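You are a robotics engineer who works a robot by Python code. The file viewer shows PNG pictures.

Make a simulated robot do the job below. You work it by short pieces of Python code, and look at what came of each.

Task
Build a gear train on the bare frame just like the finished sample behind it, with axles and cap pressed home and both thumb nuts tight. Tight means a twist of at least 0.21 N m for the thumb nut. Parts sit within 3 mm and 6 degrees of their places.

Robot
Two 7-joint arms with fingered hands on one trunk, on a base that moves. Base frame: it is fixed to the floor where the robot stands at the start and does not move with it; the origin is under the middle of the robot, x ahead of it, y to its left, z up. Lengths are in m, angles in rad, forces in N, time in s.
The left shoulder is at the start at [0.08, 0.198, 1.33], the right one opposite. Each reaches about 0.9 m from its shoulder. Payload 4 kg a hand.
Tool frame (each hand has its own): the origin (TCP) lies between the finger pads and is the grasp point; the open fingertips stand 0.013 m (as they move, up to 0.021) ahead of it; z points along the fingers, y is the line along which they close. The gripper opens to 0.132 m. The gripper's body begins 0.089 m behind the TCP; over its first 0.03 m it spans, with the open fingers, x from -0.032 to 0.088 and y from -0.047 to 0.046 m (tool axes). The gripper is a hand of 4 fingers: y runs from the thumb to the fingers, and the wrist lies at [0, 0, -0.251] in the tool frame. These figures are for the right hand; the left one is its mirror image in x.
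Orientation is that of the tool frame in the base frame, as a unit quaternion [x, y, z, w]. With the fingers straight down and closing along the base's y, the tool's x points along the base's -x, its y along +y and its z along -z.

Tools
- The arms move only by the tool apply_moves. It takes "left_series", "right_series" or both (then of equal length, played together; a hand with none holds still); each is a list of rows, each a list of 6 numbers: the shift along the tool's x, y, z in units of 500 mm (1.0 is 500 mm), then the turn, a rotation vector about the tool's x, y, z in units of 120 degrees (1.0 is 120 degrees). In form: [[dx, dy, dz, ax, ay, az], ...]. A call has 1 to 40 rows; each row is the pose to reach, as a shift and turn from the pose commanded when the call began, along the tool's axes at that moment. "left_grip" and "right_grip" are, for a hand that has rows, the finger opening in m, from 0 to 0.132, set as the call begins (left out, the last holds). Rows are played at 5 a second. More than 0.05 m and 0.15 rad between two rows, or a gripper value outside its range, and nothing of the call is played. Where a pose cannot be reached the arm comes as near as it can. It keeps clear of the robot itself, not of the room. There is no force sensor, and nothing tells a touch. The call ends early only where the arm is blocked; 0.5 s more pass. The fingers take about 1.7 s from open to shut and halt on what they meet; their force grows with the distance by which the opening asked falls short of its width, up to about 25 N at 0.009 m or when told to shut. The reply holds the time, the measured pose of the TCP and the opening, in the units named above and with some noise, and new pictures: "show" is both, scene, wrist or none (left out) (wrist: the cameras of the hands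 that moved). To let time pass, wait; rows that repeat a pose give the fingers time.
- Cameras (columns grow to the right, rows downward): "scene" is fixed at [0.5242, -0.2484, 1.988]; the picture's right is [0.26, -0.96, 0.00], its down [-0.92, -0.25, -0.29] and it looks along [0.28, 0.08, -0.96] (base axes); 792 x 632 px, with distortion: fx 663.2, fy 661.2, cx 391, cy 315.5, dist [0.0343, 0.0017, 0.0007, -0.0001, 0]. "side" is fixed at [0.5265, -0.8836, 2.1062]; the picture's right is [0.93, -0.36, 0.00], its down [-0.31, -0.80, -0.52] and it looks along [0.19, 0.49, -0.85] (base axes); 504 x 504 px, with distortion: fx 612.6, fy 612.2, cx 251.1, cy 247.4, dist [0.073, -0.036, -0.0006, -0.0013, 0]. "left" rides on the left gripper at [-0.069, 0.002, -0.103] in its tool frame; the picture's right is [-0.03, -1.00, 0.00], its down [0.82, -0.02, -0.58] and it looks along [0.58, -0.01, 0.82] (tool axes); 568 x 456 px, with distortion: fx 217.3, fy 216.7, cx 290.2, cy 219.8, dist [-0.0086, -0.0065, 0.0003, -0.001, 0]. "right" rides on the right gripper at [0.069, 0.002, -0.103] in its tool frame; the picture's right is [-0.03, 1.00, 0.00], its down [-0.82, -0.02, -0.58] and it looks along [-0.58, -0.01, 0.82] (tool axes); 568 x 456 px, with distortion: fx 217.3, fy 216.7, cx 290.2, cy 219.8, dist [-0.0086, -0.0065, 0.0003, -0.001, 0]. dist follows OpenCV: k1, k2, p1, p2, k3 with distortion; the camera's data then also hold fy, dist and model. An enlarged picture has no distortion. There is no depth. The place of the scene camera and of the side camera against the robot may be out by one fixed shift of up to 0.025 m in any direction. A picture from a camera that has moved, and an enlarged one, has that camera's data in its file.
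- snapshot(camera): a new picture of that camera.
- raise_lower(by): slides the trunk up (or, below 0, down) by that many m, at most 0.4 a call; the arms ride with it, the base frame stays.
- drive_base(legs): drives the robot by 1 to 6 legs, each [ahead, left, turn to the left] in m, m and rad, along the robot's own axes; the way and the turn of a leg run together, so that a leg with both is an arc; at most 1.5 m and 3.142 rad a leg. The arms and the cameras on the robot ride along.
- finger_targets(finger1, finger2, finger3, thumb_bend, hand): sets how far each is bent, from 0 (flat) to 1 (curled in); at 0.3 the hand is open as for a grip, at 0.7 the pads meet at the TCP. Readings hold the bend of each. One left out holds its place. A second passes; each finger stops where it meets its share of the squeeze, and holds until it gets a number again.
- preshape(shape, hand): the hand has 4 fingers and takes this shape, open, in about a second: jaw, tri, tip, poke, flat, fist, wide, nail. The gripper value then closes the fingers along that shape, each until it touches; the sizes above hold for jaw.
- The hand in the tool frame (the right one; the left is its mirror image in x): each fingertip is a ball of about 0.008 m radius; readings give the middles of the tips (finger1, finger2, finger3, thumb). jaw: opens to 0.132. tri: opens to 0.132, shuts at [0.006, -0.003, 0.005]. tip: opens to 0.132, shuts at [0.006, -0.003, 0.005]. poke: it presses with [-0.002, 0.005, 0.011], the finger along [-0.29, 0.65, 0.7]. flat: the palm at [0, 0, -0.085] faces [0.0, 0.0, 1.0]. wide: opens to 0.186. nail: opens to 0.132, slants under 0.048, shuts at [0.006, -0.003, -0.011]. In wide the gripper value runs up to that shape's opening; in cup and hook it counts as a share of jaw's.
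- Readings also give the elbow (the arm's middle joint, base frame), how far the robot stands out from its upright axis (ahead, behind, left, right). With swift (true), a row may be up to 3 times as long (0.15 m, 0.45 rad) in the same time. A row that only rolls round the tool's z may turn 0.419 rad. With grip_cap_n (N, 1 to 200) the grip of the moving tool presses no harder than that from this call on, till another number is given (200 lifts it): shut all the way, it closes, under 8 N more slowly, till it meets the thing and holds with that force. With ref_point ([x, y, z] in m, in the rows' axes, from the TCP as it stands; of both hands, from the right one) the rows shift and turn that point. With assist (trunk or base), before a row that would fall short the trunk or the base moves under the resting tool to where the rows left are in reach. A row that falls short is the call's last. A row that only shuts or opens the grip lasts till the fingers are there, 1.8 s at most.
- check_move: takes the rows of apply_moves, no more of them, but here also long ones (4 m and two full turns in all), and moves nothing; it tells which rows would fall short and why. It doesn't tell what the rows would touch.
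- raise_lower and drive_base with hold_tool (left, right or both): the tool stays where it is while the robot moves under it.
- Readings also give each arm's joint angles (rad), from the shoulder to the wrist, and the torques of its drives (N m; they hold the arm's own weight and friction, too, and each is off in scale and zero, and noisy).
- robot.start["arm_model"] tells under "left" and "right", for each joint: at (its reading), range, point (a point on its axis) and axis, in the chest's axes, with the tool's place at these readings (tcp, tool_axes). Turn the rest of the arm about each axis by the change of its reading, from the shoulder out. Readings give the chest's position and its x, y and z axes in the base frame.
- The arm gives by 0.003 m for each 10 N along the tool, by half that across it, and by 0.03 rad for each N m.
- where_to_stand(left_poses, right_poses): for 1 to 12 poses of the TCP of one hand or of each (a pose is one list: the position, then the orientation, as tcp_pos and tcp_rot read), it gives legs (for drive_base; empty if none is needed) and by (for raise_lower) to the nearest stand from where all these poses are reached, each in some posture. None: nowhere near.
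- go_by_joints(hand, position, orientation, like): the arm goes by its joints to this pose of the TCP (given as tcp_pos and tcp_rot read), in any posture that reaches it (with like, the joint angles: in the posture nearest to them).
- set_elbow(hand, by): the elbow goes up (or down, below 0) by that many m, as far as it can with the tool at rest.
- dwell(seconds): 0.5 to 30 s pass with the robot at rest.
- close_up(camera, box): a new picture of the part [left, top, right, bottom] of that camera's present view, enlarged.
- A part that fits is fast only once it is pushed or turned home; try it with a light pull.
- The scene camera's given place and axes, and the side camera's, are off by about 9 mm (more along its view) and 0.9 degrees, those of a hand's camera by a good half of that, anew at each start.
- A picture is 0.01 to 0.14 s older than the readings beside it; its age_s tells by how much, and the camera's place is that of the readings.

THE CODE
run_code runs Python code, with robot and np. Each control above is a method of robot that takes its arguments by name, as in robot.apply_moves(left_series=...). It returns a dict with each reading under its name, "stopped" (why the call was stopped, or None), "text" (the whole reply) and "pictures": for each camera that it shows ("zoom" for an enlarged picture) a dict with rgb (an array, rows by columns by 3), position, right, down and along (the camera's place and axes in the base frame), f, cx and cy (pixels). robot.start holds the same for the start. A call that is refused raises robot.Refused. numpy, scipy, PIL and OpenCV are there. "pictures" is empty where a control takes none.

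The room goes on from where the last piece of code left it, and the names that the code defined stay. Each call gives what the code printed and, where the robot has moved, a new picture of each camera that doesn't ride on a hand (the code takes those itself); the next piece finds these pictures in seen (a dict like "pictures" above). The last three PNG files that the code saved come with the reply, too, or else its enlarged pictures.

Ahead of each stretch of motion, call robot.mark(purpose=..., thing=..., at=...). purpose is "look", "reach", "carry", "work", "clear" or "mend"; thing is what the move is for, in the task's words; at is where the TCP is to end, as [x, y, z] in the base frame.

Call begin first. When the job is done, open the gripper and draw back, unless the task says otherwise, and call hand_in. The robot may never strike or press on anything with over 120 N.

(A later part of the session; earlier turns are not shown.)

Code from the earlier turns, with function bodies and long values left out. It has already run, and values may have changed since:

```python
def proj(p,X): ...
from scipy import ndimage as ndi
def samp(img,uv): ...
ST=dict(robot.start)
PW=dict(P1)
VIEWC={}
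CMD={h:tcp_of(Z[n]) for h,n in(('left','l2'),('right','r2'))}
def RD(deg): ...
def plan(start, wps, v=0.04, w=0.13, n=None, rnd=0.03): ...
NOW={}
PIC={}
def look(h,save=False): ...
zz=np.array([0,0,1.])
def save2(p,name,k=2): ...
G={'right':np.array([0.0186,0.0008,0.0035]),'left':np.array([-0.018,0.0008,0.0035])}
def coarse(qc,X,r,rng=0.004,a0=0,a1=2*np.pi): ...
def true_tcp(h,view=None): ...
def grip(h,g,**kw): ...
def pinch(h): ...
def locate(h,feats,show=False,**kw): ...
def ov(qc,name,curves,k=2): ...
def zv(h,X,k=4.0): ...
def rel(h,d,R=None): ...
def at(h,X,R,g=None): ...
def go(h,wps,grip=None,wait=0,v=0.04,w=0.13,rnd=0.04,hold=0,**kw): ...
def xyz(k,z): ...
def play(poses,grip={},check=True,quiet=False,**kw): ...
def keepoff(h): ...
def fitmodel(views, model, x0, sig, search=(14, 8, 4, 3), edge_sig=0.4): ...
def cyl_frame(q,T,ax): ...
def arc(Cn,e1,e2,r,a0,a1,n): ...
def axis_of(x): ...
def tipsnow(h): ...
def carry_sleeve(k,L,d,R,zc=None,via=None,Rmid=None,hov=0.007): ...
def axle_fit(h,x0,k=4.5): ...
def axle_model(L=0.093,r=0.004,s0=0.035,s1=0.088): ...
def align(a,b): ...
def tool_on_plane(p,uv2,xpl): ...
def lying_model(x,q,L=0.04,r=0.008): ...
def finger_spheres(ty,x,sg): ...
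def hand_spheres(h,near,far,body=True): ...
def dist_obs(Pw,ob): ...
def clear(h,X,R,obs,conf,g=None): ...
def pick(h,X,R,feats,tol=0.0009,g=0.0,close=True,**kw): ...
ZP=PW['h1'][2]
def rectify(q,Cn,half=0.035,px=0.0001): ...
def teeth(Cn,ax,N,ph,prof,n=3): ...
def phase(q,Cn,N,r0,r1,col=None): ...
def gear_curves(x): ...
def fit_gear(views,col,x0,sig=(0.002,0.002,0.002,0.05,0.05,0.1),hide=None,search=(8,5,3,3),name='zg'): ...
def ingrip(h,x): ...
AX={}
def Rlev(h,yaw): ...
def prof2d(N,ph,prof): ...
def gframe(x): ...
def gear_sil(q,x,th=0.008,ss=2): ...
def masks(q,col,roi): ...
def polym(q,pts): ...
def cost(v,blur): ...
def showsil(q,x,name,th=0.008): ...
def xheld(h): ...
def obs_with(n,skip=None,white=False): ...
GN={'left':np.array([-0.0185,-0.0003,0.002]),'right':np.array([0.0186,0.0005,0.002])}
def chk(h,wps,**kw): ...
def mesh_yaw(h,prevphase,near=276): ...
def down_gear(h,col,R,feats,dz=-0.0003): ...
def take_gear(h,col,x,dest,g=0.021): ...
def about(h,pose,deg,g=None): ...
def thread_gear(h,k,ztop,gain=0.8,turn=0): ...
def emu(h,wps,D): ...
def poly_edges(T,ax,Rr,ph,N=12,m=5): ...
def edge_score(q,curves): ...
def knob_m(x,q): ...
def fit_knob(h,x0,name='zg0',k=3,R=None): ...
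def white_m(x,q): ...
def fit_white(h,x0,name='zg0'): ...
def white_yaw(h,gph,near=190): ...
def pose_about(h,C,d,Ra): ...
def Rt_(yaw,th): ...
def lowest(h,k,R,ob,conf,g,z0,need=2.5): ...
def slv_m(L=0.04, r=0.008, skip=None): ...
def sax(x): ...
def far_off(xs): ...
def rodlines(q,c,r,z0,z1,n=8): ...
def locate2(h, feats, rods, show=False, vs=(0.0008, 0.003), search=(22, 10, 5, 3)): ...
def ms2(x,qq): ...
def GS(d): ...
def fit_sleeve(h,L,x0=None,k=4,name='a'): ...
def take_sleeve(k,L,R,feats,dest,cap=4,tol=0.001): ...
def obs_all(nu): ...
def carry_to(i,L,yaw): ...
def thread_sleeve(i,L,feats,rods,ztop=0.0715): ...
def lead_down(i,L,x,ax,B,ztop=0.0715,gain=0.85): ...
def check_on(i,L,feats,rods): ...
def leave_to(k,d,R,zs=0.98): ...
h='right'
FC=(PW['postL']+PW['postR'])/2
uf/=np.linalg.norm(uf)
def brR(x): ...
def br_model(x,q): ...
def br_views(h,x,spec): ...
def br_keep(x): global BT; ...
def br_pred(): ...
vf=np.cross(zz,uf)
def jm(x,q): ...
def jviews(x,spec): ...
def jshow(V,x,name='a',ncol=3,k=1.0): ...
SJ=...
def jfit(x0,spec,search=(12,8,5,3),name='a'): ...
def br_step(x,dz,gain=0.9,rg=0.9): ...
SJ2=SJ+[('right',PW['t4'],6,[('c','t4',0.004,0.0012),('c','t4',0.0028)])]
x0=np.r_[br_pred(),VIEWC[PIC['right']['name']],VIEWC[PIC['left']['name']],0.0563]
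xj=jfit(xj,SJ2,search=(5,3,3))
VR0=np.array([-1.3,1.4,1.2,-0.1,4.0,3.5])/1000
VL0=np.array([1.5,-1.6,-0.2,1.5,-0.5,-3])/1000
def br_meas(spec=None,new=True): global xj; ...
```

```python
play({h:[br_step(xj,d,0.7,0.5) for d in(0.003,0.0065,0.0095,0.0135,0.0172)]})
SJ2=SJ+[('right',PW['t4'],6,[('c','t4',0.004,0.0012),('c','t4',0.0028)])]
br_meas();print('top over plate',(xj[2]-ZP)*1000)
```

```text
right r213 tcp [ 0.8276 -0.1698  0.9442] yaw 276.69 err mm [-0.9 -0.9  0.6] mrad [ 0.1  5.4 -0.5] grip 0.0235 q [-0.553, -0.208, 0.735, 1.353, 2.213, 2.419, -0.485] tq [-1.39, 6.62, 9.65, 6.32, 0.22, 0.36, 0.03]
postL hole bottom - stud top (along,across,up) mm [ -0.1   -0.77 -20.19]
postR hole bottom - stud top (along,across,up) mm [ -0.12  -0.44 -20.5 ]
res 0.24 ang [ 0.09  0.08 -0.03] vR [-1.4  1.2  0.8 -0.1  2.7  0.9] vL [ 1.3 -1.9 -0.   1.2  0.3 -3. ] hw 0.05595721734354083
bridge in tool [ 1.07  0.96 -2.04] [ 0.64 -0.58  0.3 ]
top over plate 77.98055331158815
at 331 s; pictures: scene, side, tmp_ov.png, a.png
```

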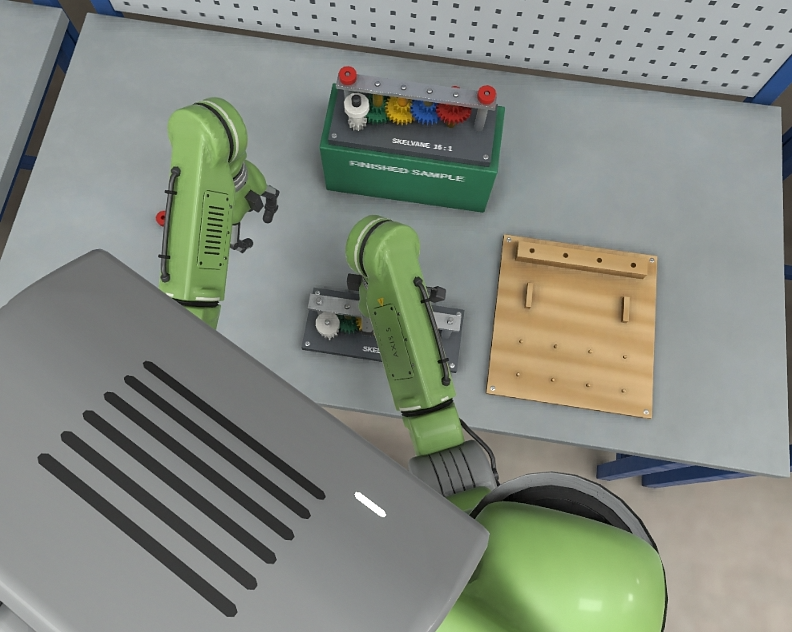

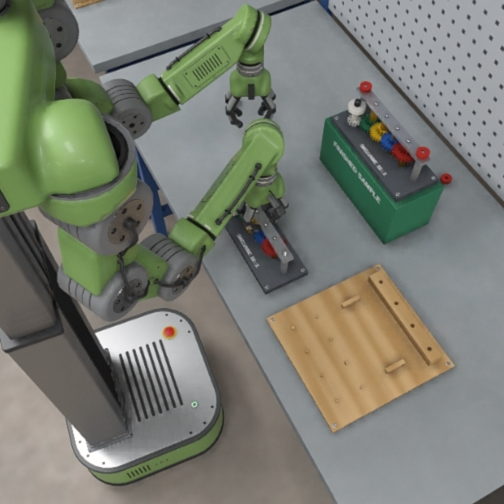

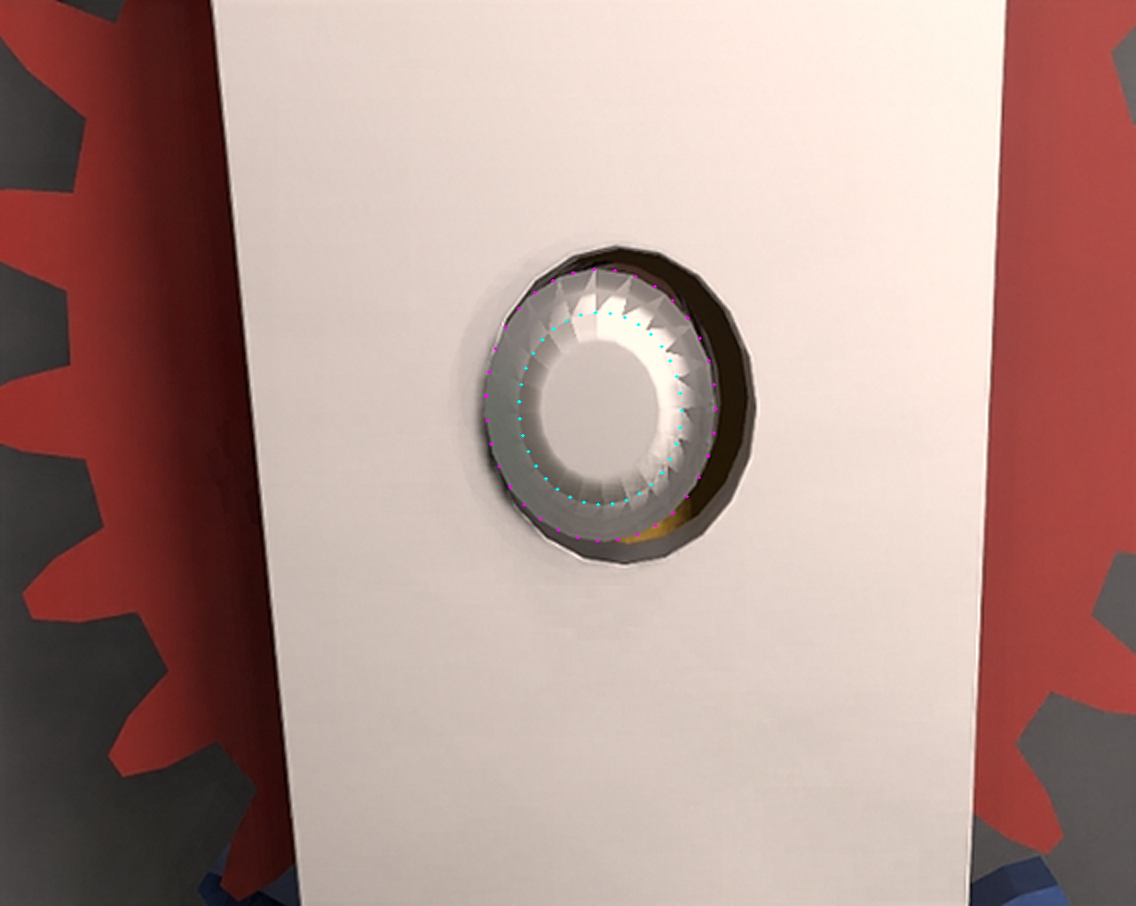

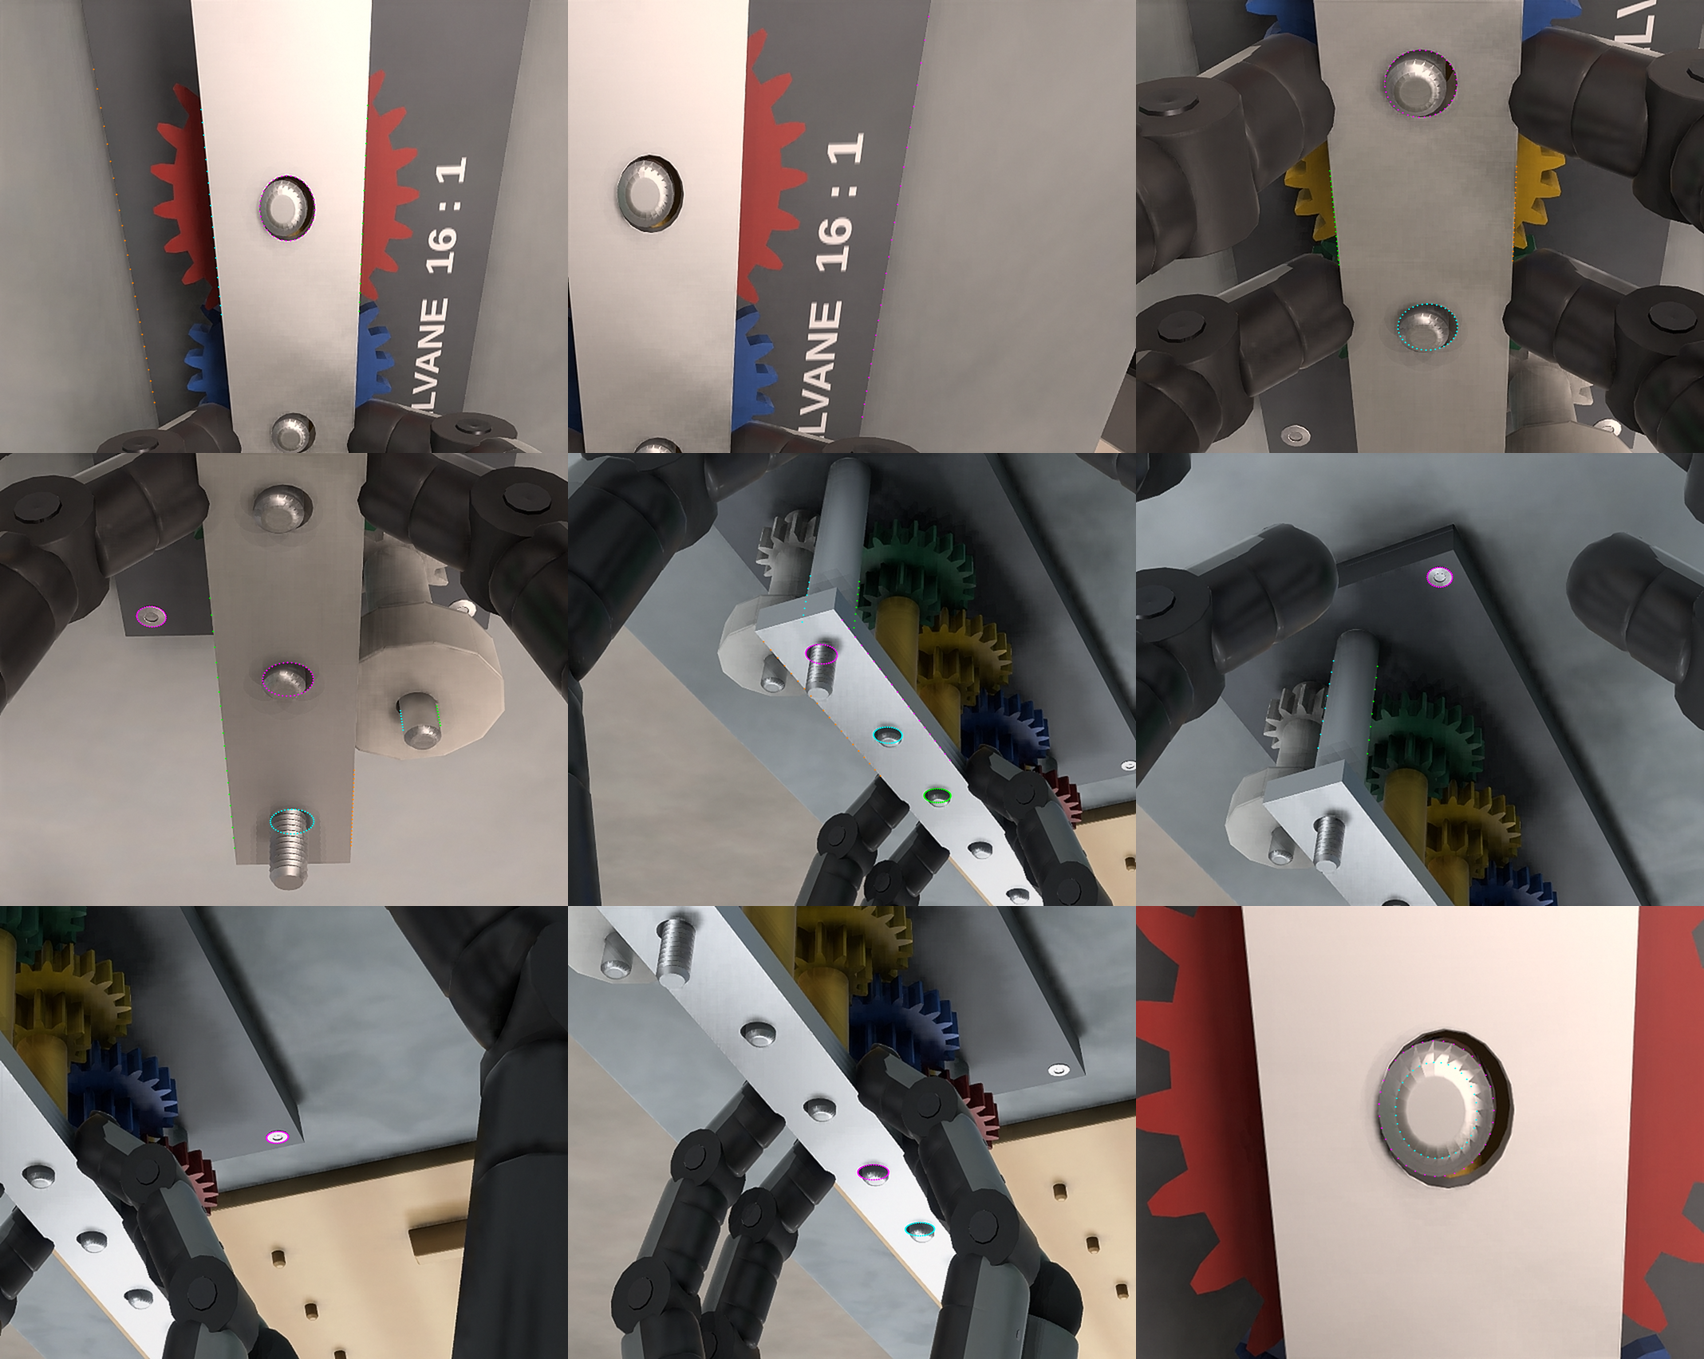

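```python
print(ST['left_joint angles'],ST['right_joint angles']);print([k for k in ST])
q=zv('scene',PW['nut1'],6) if False else None
G['left']=GN['left']
for y0,y1 in((335,420),(340,430),(345,440)):
    print(y0,y1,chk('left',[at('left',xyz('nut1',0.95),RD(y0-10)),at('left',PW['nut1']-0.002*zz,RD(y0)),at('left',xyz('nut1',0.96),RD(y0+10)),at('left',xyz('postL',0.99),RD(y1)),at('left',xyz('postL',0.96),RD(y1))],v=0.1,w=0.3))
```

```text
[0.12, -0.241, 0.997, 1.216, 2.086, 2.594, -1.497] [-0.553, -0.208, 0.735, 1.353, 2.213, 2.419, -0.485]
['stopped', 'text', 'time', 'left_tcp_pos', 'left_tcp_rot', 'left_grip_width', 'left_shape', 'left_bend', 'left_fingertips', 'left_joint angles', 'left_joint torques', 'left_elbow', 'right_tcp_pos', 'right_tcp_rot', 'right_grip_width', 'right_shape', 'right_bend', 'right_fingertips', 'right_joint angles', 'right_joint torques', 'right_elbow', 'trunk travel left (down, up)', 'robot x, y, heading', 'stands out', 'chest position', 'chest axes', 'pictures', 'arm_model', "left joints allow a turn about the tool's z of", "right joints allow a turn about the tool's z of", 'stopped in row 8 (right hand)']
335 420 (13, 'every row is in reach')
340 430 (14, 'every row is in reach')
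345 440 (14, 'left hand would fall short: row 13, 14 (row 13: joint 3, 7 at its end (1 is at the shoulder); short by 0.006 m and 0.873 rad; another posture of the arm reaches the last pose; with assist the robot looks for a place from which the rows are in reach)')
at 331 s; pictures: scene, side
```

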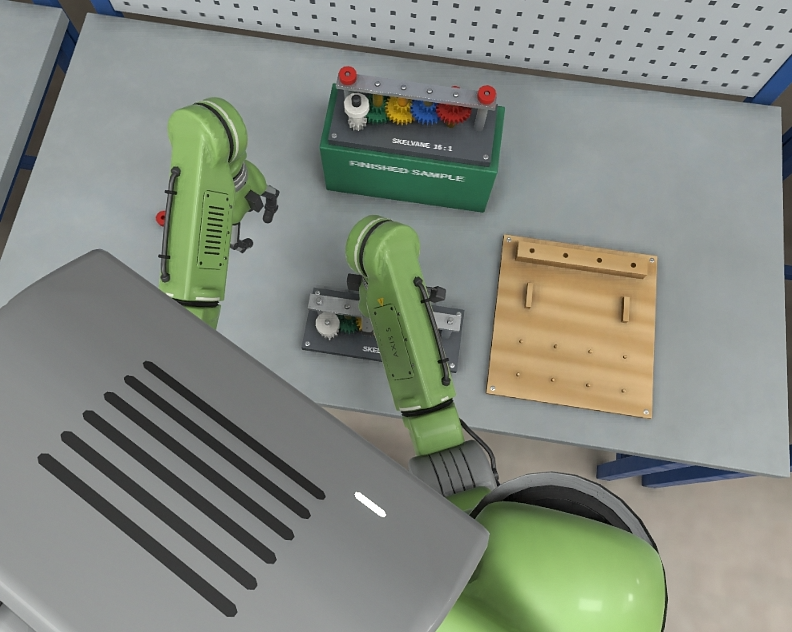

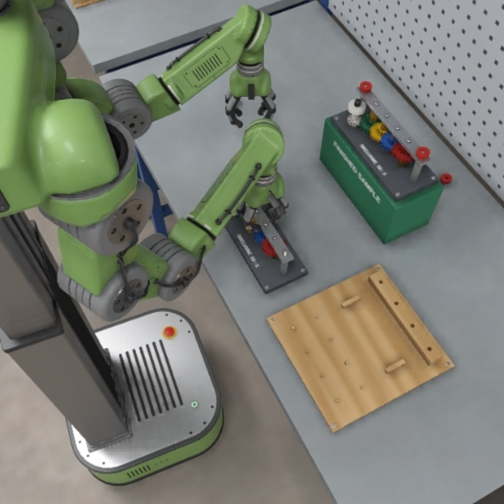

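```python
h='right'
robot.mark(purpose='clear',thing='bridge',at=list(xyz(FC+0.15*uf,1.01)))
grip(h,0.04)
psR=plan(CMD[h],[rel(h,0.04*zz),(xyz(FC+0.07*uf,1.005),RD(276.3)),(xyz(FC+0.16*uf+0.01*vf,1.01),RD(279))],v=0.03,rnd=0.04)
L='left';XN=PW['nut1']-0.002*zz
psL=plan(CMD[L],[at(L,xyz(PW['nut1']+[-0.002,-0.03,0],0.955),RD(325)),at(L,XN+0.03*zz,RD(340))],v=0.04,w=0.14,rnd=0.04)
robot.mark(purpose='reach',thing='thumb nut',at=list(at(L,XN,RD(340))[0]))
print(len(psR),len(psL))
play({h:psR,L:psL},{L:0.04})
locate(L,['nut1']);keepoff(L)
best=None
q=zv(L,PW['nut1'],4);c=coarse(q,PW['nut1'],0.0043,0.003)
for ph in(0,10,20):
    x,e=fitmodel([q],knob_m,np.r_[c,0,0,np.radians(ph),0.014],np.array([0.002,0.002,0.0001,0.001,0.001,0.2,0.001]),search=(8,5,3,3));print(x[:3],np.degrees(x[5])%30,x[6],e)
    if best is None or e<best[1]:best=(x,e)
xn=best[0];ov(q,'a',[np.vstack(knob_m(xn,q))]);save2(PIC['right'],'R',2)
```

```text
right r215 tcp [ 0.827  -0.1687  0.9446] yaw 276.67 err mm [-1.5  0.2  1.1] mrad [ 1.   4.9 -1. ] grip 0.0408 q [-0.553, -0.206, 0.731, 1.351, 2.215, 2.417, -0.482] tq [-0.38, 8.81, 10.43, 6.44, -0.07, -0.05, -0.01]
9 13
right r216 tcp [ 0.8557 -0.3284  1.0106] yaw 278.93 err mm [-0.2 -1.   0.6] mrad [-3.9 -4.3 -1.2] grip 0.0406 q [-0.113, -0.463, 1.148, 1.302, 2.053, 2.627, -1.126] tq [-0.61, 6.35, 10.97, 6.55, -0.1, -0.09, 0.0]
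left l217 tcp [0.9377 0.2702 0.8952] yaw 340.03 err mm [ 0.3  1.8 -0.6] mrad [-2.8 -2.9  0.5] grip 0.0397 q [0.506, 0.389, 0.243, 1.018, 2.473, 2.021, 0.037] tq [-1.1, 11.8, 10.6, 5.46, -0.01, -0.04, 0.04]
{'nut1': (-1.1, -1.5)}
pnp l217 1 [ 1.45  0.43  0.14 -0.87  2.17  0.53] res 0.1
true [0.9388 0.2716 0.8954] yaw 340.08 tilt [ 4.4 -1.1]
[0.9206 0.2735 0.8671] 13.094733315122687 0.014129598956370334 0.27512290153751656
[0.9206 0.2735 0.8671] 13.786353709438957 0.014108404196014286 0.22858187543619773
[0.9206 0.2735 0.8671] 13.784339639010714 0.01410409467456584 0.24911944493028712
at 336 s; pictures: scene, side, a.png, R.png
```

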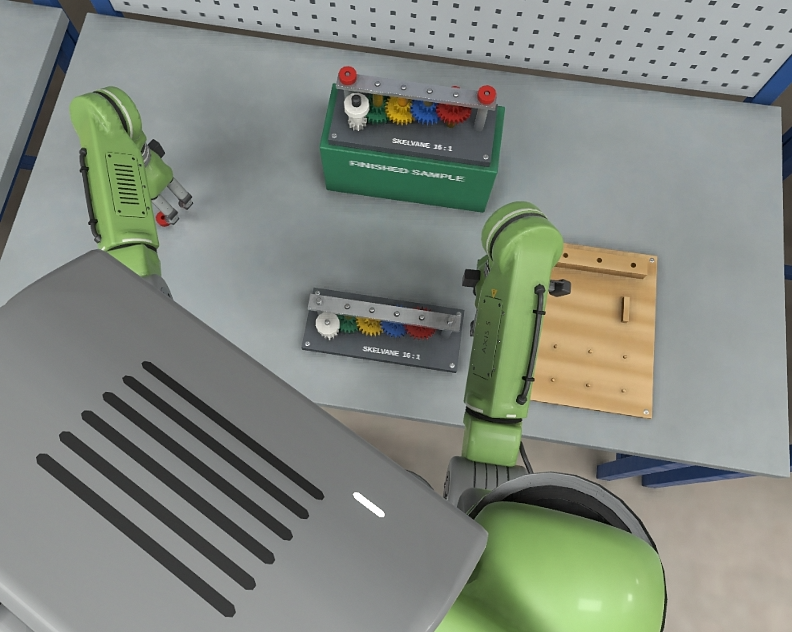

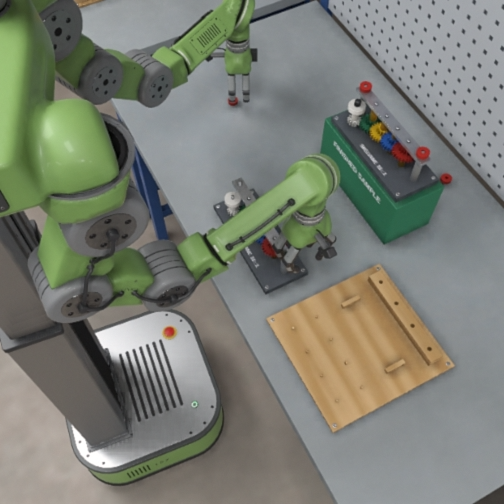

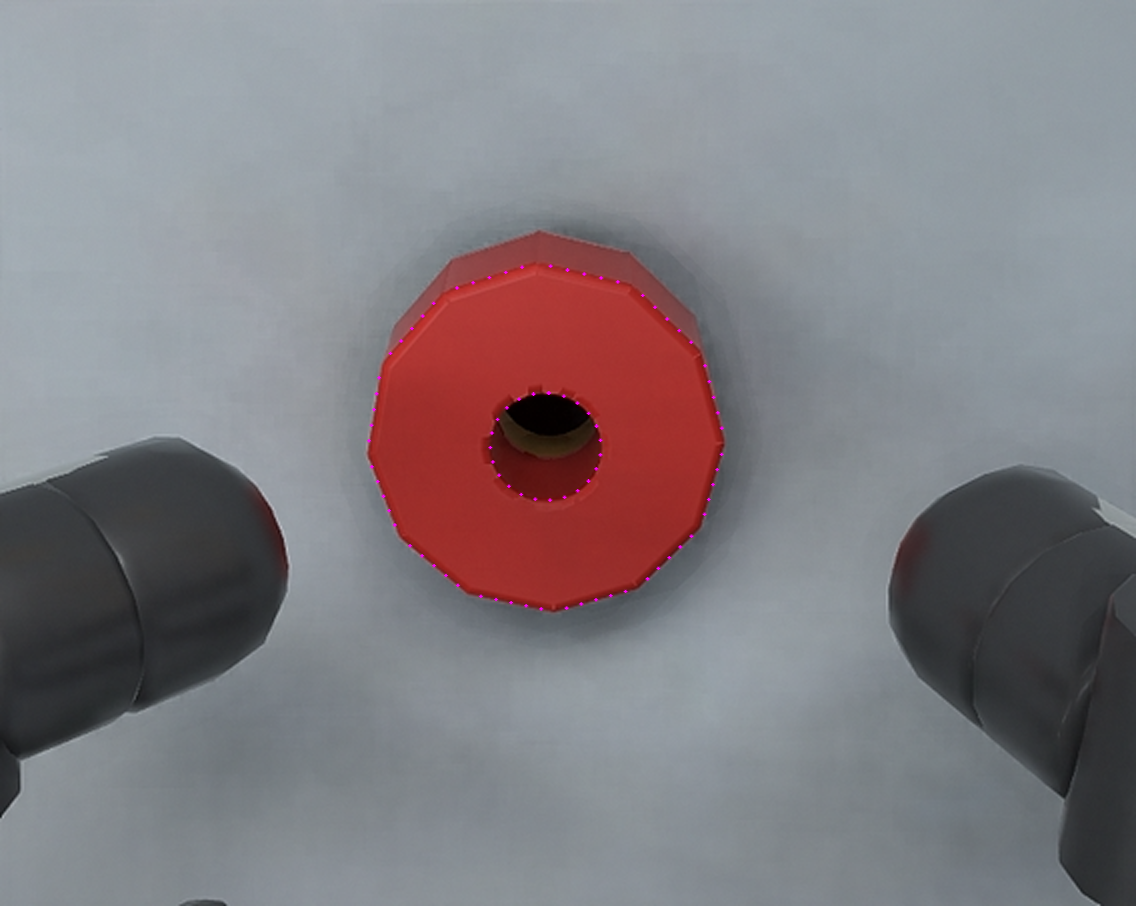

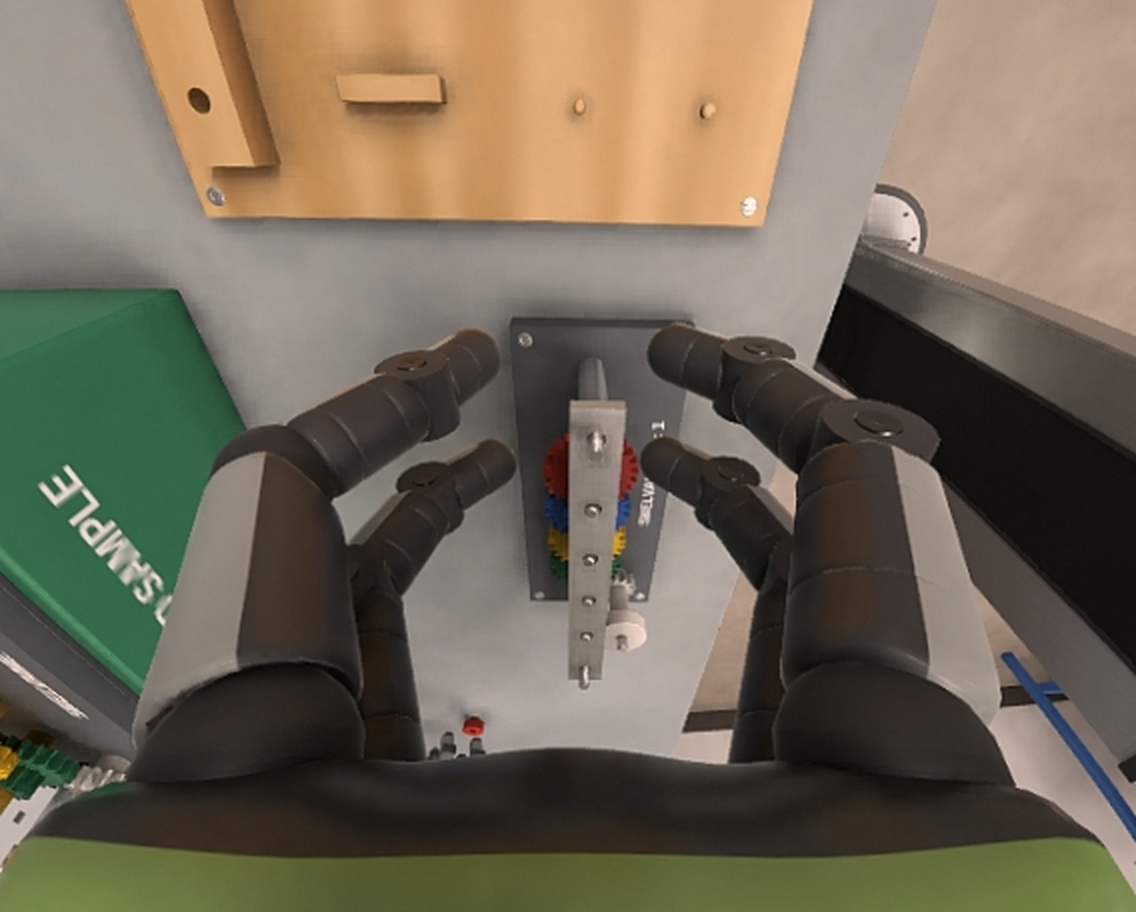

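```python
XN=PW['nut1']-0.0015*zz;Rn=RD(358.8)
go(L,[at(L,XN+0.012*zz,Rn),at(L,XN,Rn)],v=0.014,w=0.12,rnd=0.012)
locate(L,['nut1']);keepoff(L)
def fit_nut(h,x0,name='a',k=4,free=False):
    q=zv(h,x0[:3],k);x0=np.array(x0);x0[:3]=coarse(q,x0[:3],0.0043,0.003);x0[6]=0.0141
    x,e=fitmodel([q],knob_m,x0,np.array([0.002,0.002,0.002,0.03,0.03,0.1,0.00002]),search=(8,5,3,3));ov(q,name,[np.vstack(knob_m(x,q))])
    print('nut',x[:3].round(4),'tilt',np.degrees(x[3:5]).round(1),'corner %.1f'%(np.degrees(x[5])%30),round(e,2),'tool',(NOW[h][1].T@(x[:3]-NOW[h][0])*1000).round(2));return x
xn=fit_nut(L,xn);print('miss',(NOW[L][1].T@(XN-pinch(L))*1000).round(2));tipsnow(L)
```

```text
left l218 tcp [0.9391 0.2705 0.8683] yaw 358.98 err mm [ 1.7 -0.1  0.8] mrad [-3.  -3.1  3.1] grip 0.0397 q [0.508, 0.438, 0.155, 0.97, 2.538, 1.897, 0.431] tq [-0.74, 11.93, 10.38, 5.43, 0.06, -0.08, 0.0]
{'nut1': (0.2, -1.6)}
pnp l218 1 [ 1.43 -0.14 -0.05  0.23  1.76  0.3 ] res 0.1
true [0.9389 0.2721 0.8682] yaw 359.02 tilt [ 2.9 -1.4]
nut [0.9203 0.2735 0.8676] tilt [-0.8 -0.1] corner 13.6 0.24 tool [-18.67  -1.03   0.58]
miss [-0.31 -1.76  1.11]
337.3 0.0397 [0.58, 0.58, 0.58, 0.58] [[-17.0, 28.2, 6.3], [18.4, 27.2, 4.7], [18.0, -28.0, 4.7], [-17.6, -27.9, 5.6]]
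at 337 s; pictures: scene, side, a.png
```

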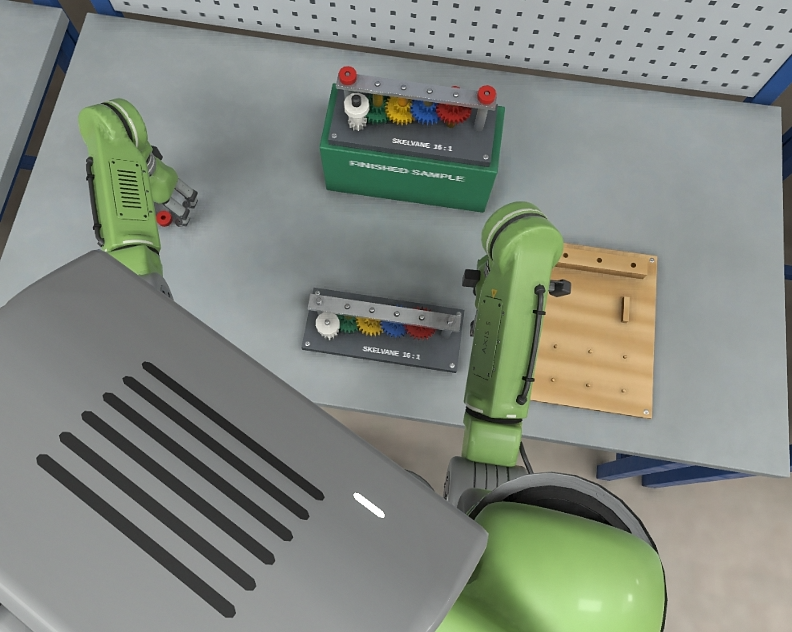

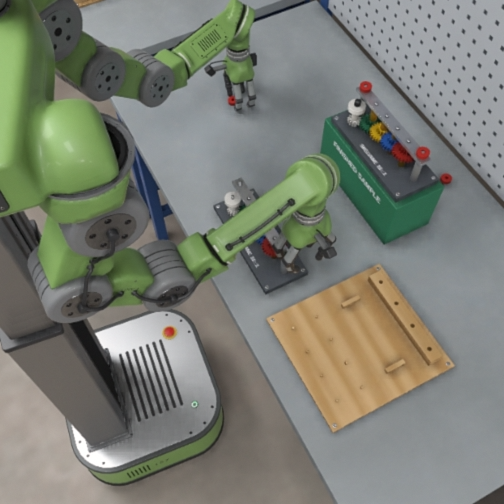

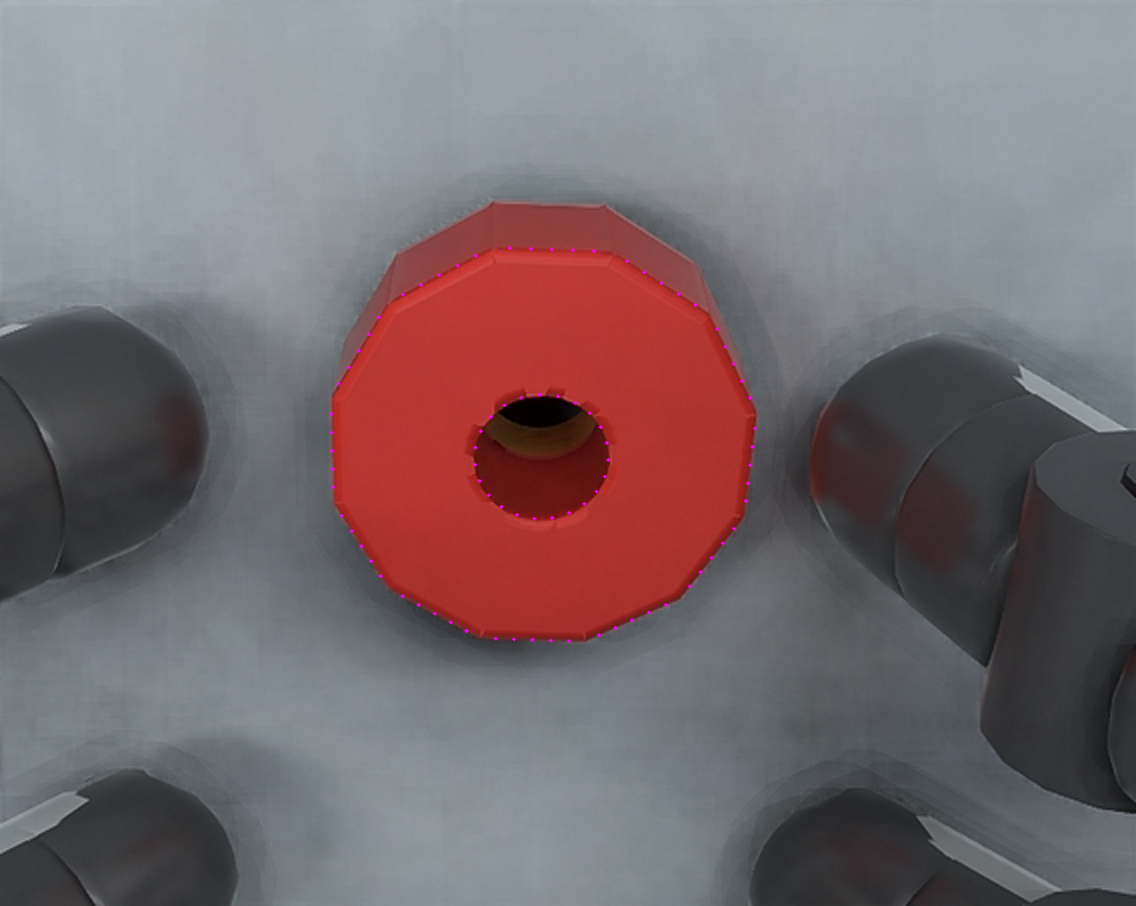

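```python
e=XN-pinch(L);go(L,[rel(L,0.75*e)])
locate(L,['nut1']);keepoff(L);xn=fit_nut(L,xn);ingrip(L,xn)
grip(L,0.018,grip_cap_n=6);tipsnow(L)
robot.mark(purpose='carry',thing='thumb nut',at=list(at(L,xyz('postL',ZP+0.096),RD(65))[0]))
play({L:[CMD[L]]*2+[rel(L,0.002*zz),rel(L,0.007*zz)]});tipsnow(L)
xn=fit_nut(L,np.r_[xheld(L),0.0141]);ingrip(L,xn)
```

```text
left l219 tcp [0.9387 0.2719 0.8665] yaw 359.09 err mm [ 1.5  0.  -0.2] mrad [-3.  -4.8  5. ] grip 0.0397 q [0.511, 0.443, 0.152, 0.965, 2.541, 1.89, 0.431] tq [-0.56, 12.42, 10.35, 4.85, 0.09, 0.01, 0.03]
{'nut1': (-0.4, -1.9)}
pnp l219 1 [ 1.66  0.31  0.05 -0.49  1.88  0.32] res 0.1
true [0.939  0.2738 0.8667] yaw 359.13 tilt [ 5.2 -1.2]
nut [0.9205 0.2735 0.8671] tilt [-1. -0.] corner 13.7 0.22 tool [-18.47   0.63  -0.49]
in tool [-18.47   0.63  -0.49] axis [-0.72  0.12] dph 14.6
left l220 tcp [0.9386 0.2718 0.8665] yaw 359.08 err mm [ 1.4 -0.1 -0.2] mrad [-3.2 -4.8  4.9] grip 0.0208 q [0.511, 0.442, 0.152, 0.967, 2.541, 1.89, 0.431] tq [-0.75, 12.37, 10.3, 5.14, 0.01, -0.05, 0.03]
338.8 0.0208 [0.63, 0.7, 0.7, 0.63] [[-17.7, 19.4, 5.4], [17.6, 10.6, 1.2], [18.0, -10.0, 1.9], [-18.1, -17.7, 5.1]]
left l221 tcp [0.9376 0.2718 0.8724] yaw 358.99 err mm [ 0.5 -0.1 -1.3] mrad [-4.4 -4.3  3.3] grip 0.0205 q [0.511, 0.428, 0.169, 0.984, 2.525, 1.92, 0.417] tq [-0.95, 12.87, 10.41, 4.89, 0.01, -0.05, 0.03]
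340.0 0.0205 [0.63, 0.7, 0.7, 0.63] [[-17.7, 19.4, 5.4], [18.3, 8.6, 2.2], [18.1, -8.7, 2.7], [-18.1, -17.7, 5.1]]
nut [0.9193 0.27   0.8737] tilt [-0.9  0.8] corner 16.1 0.28 tool [-18.34   2.08  -1.38]
in tool [-18.34   2.08  -1.38] axis [-0.68 -0.51] dph -12.9
at 340 s; pictures: scene, side, a.png
```

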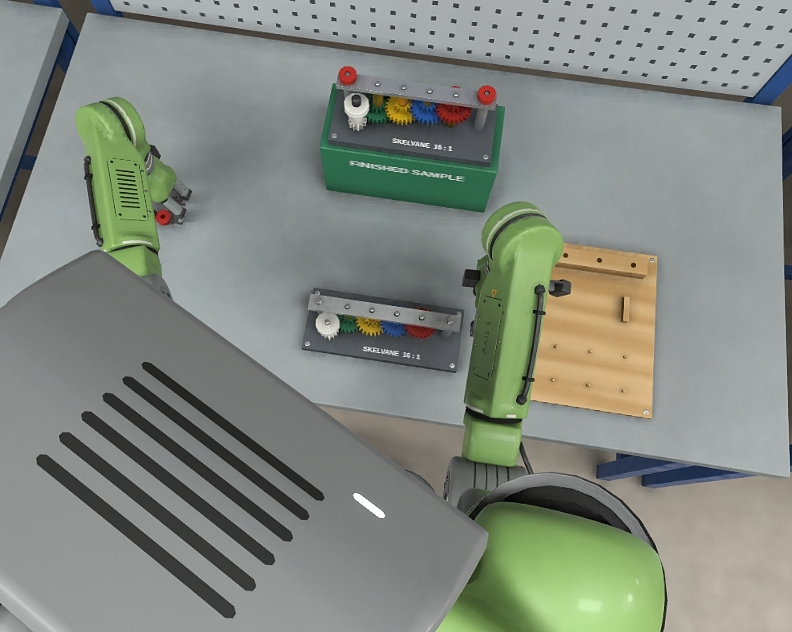

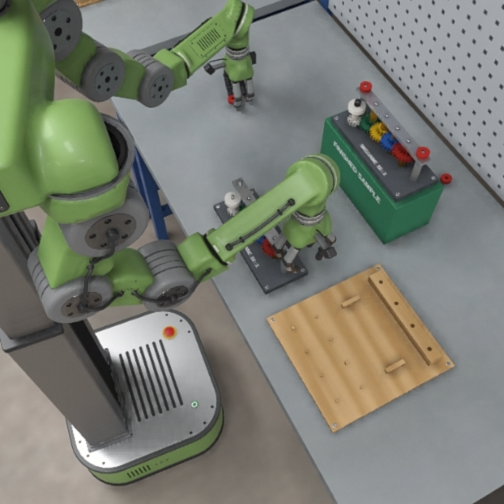

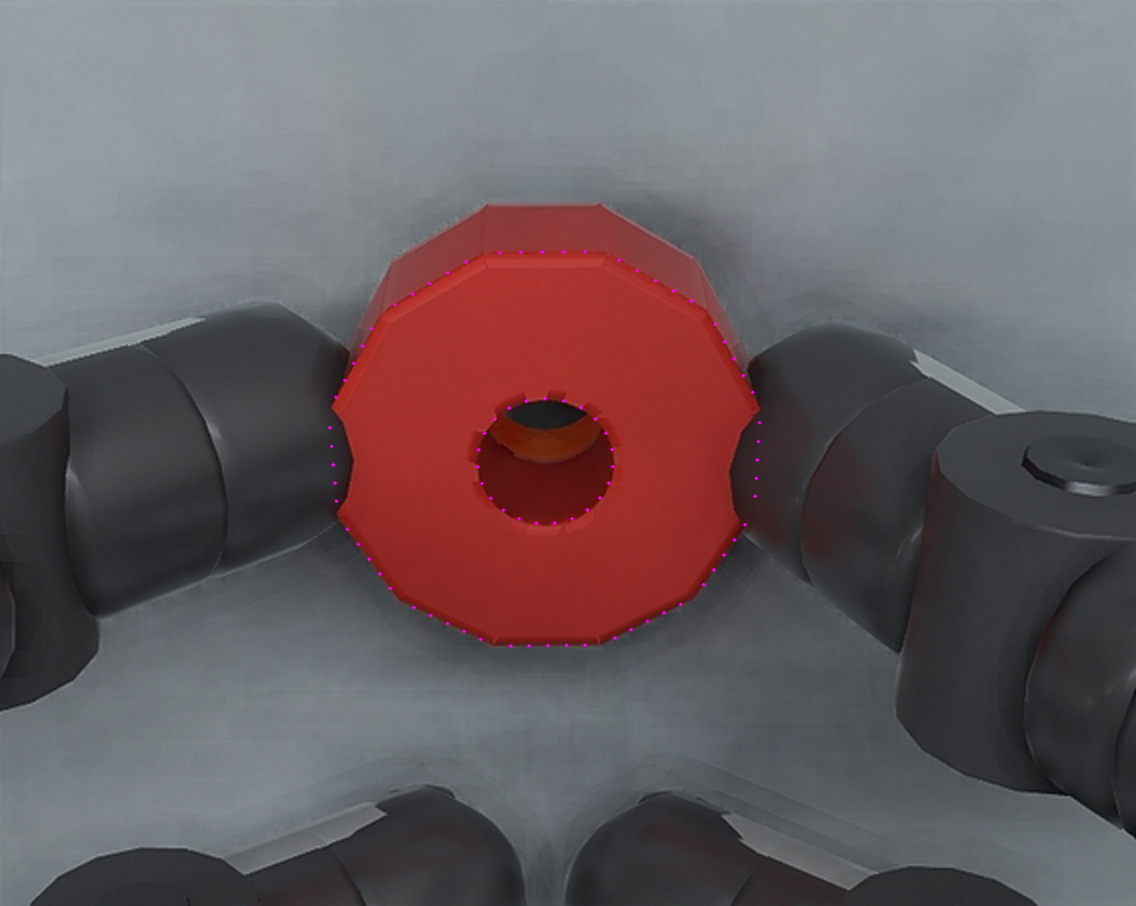

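```python
q=zv(L,xn[:3],6);ax=axis_of(xn);e1,e2,dist=cyl_frame(q,xn[:3],ax)
img=np.log(ndi.gaussian_filter(q['rgb'].astype(float),(0.8,0.8,0))+25)
Hs=np.arange(0.004,0.02,0.0002)
for nm,cur in(('bore',lambda H:arc(xn[:3]-H*ax,e1,e2,0.0043,np.pi-0.5,np.pi+0.5,20)),('body',lambda H:[c for c in poly_edges(xn[:3]-H*ax,ax,0.0141,xn[5],m=12) if (c.mean(0)-xn[:3]+H*ax)@e1>0.0125][0])):
    I=np.array([samp(img,proj(q,cur(H))[None])[0].mean(0) for H in Hs]);g=np.linalg.norm(np.gradient(I,axis=0),axis=1)
    print(nm,[(round(Hs[i]*1000,1),round(g[i],2)) for i in range(1,len(g)-1) if g[i]>g[i-1] and g[i]>g[i+1] and g[i]>0.03])
ov(q,'a',[arc(xn[:3]-H*ax,e1,e2,0.0043,0,2*np.pi,40) for H in(0,0.009,0.014)])
```

```text
bore [(np.float64(9.2), np.float64(0.15)), (np.float64(10.0), np.float64(0.09)), (np.float64(15.2), np.float64(0.23))]
body [(np.float64(9.2), np.float64(0.14))]
at 340 s; pictures: a.png
```

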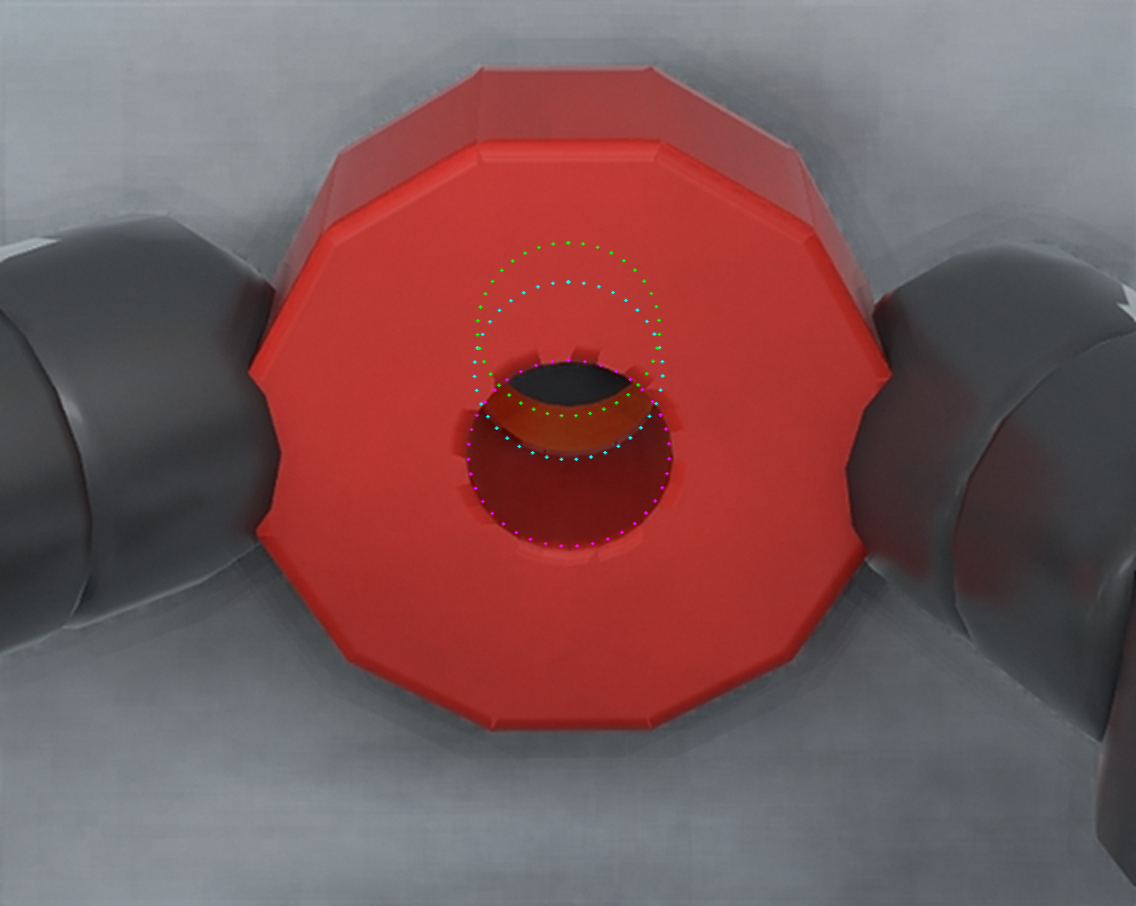

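```python
NH=0.0153;AX[L]=np.array([0,0,-1.]);pn=pinch(L);Y0=424
wps=[at(L,xyz(pn,0.92),RD(365)),at(L,xyz(pn+(PW['postL']-pn)*0.4,1.0),RD(390)),at(L,xyz('postL',1.005),RD(Y0-3)),at(L,xyz('postL',0.9586+0.005+NH),RD(Y0))]
print(chk(L,wps))
go(L,wps,v=0.04,rnd=0.04);tipsnow(L);save2(PIC[L],'L',2);print(ST["left joints allow a turn about the tool's z of"])
look('right');locate('right',['f_sBL','f_sBR','f_sFL','b_sFL','b_sBL']);ov(zv('right',PW['postL'],6),'b',[])
```

```text
(13, 'every row is in reach')
left l222 tcp [ 0.8228 -0.0426  0.9796] yaw 63.72 err mm [0.7 1.8 0.7] mrad [ 2.5  1.3 -4.9] grip 0.0202 q [-0.215, -0.471, 0.946, 1.482, 2.108, 2.56, 1.862] tq [-0.52, 4.69, 9.53, 5.23, 0.18, -0.05, 0.01]
343.7 0.0202 [0.63, 0.7, 0.7, 0.63] [[-17.7, 19.4, 5.4], [18.3, 8.6, 2.2], [18.1, -8.7, 2.7], [-18.1, -17.7, 5.1]]
[5.061, -1.396]
{'f_sBR': (0.9, -1.9), 'b_sBL': (0.1, -2.1)}
pnp r223 2 [ 0.57  1.1  -0.23 -2.59  1.34 -2.39] res 0.2
true [ 0.8559 -0.329   1.0108] yaw 279.05 tilt [ 1.2 -2. ]
at 344 s; pictures: scene, side, L.png, b.png
```

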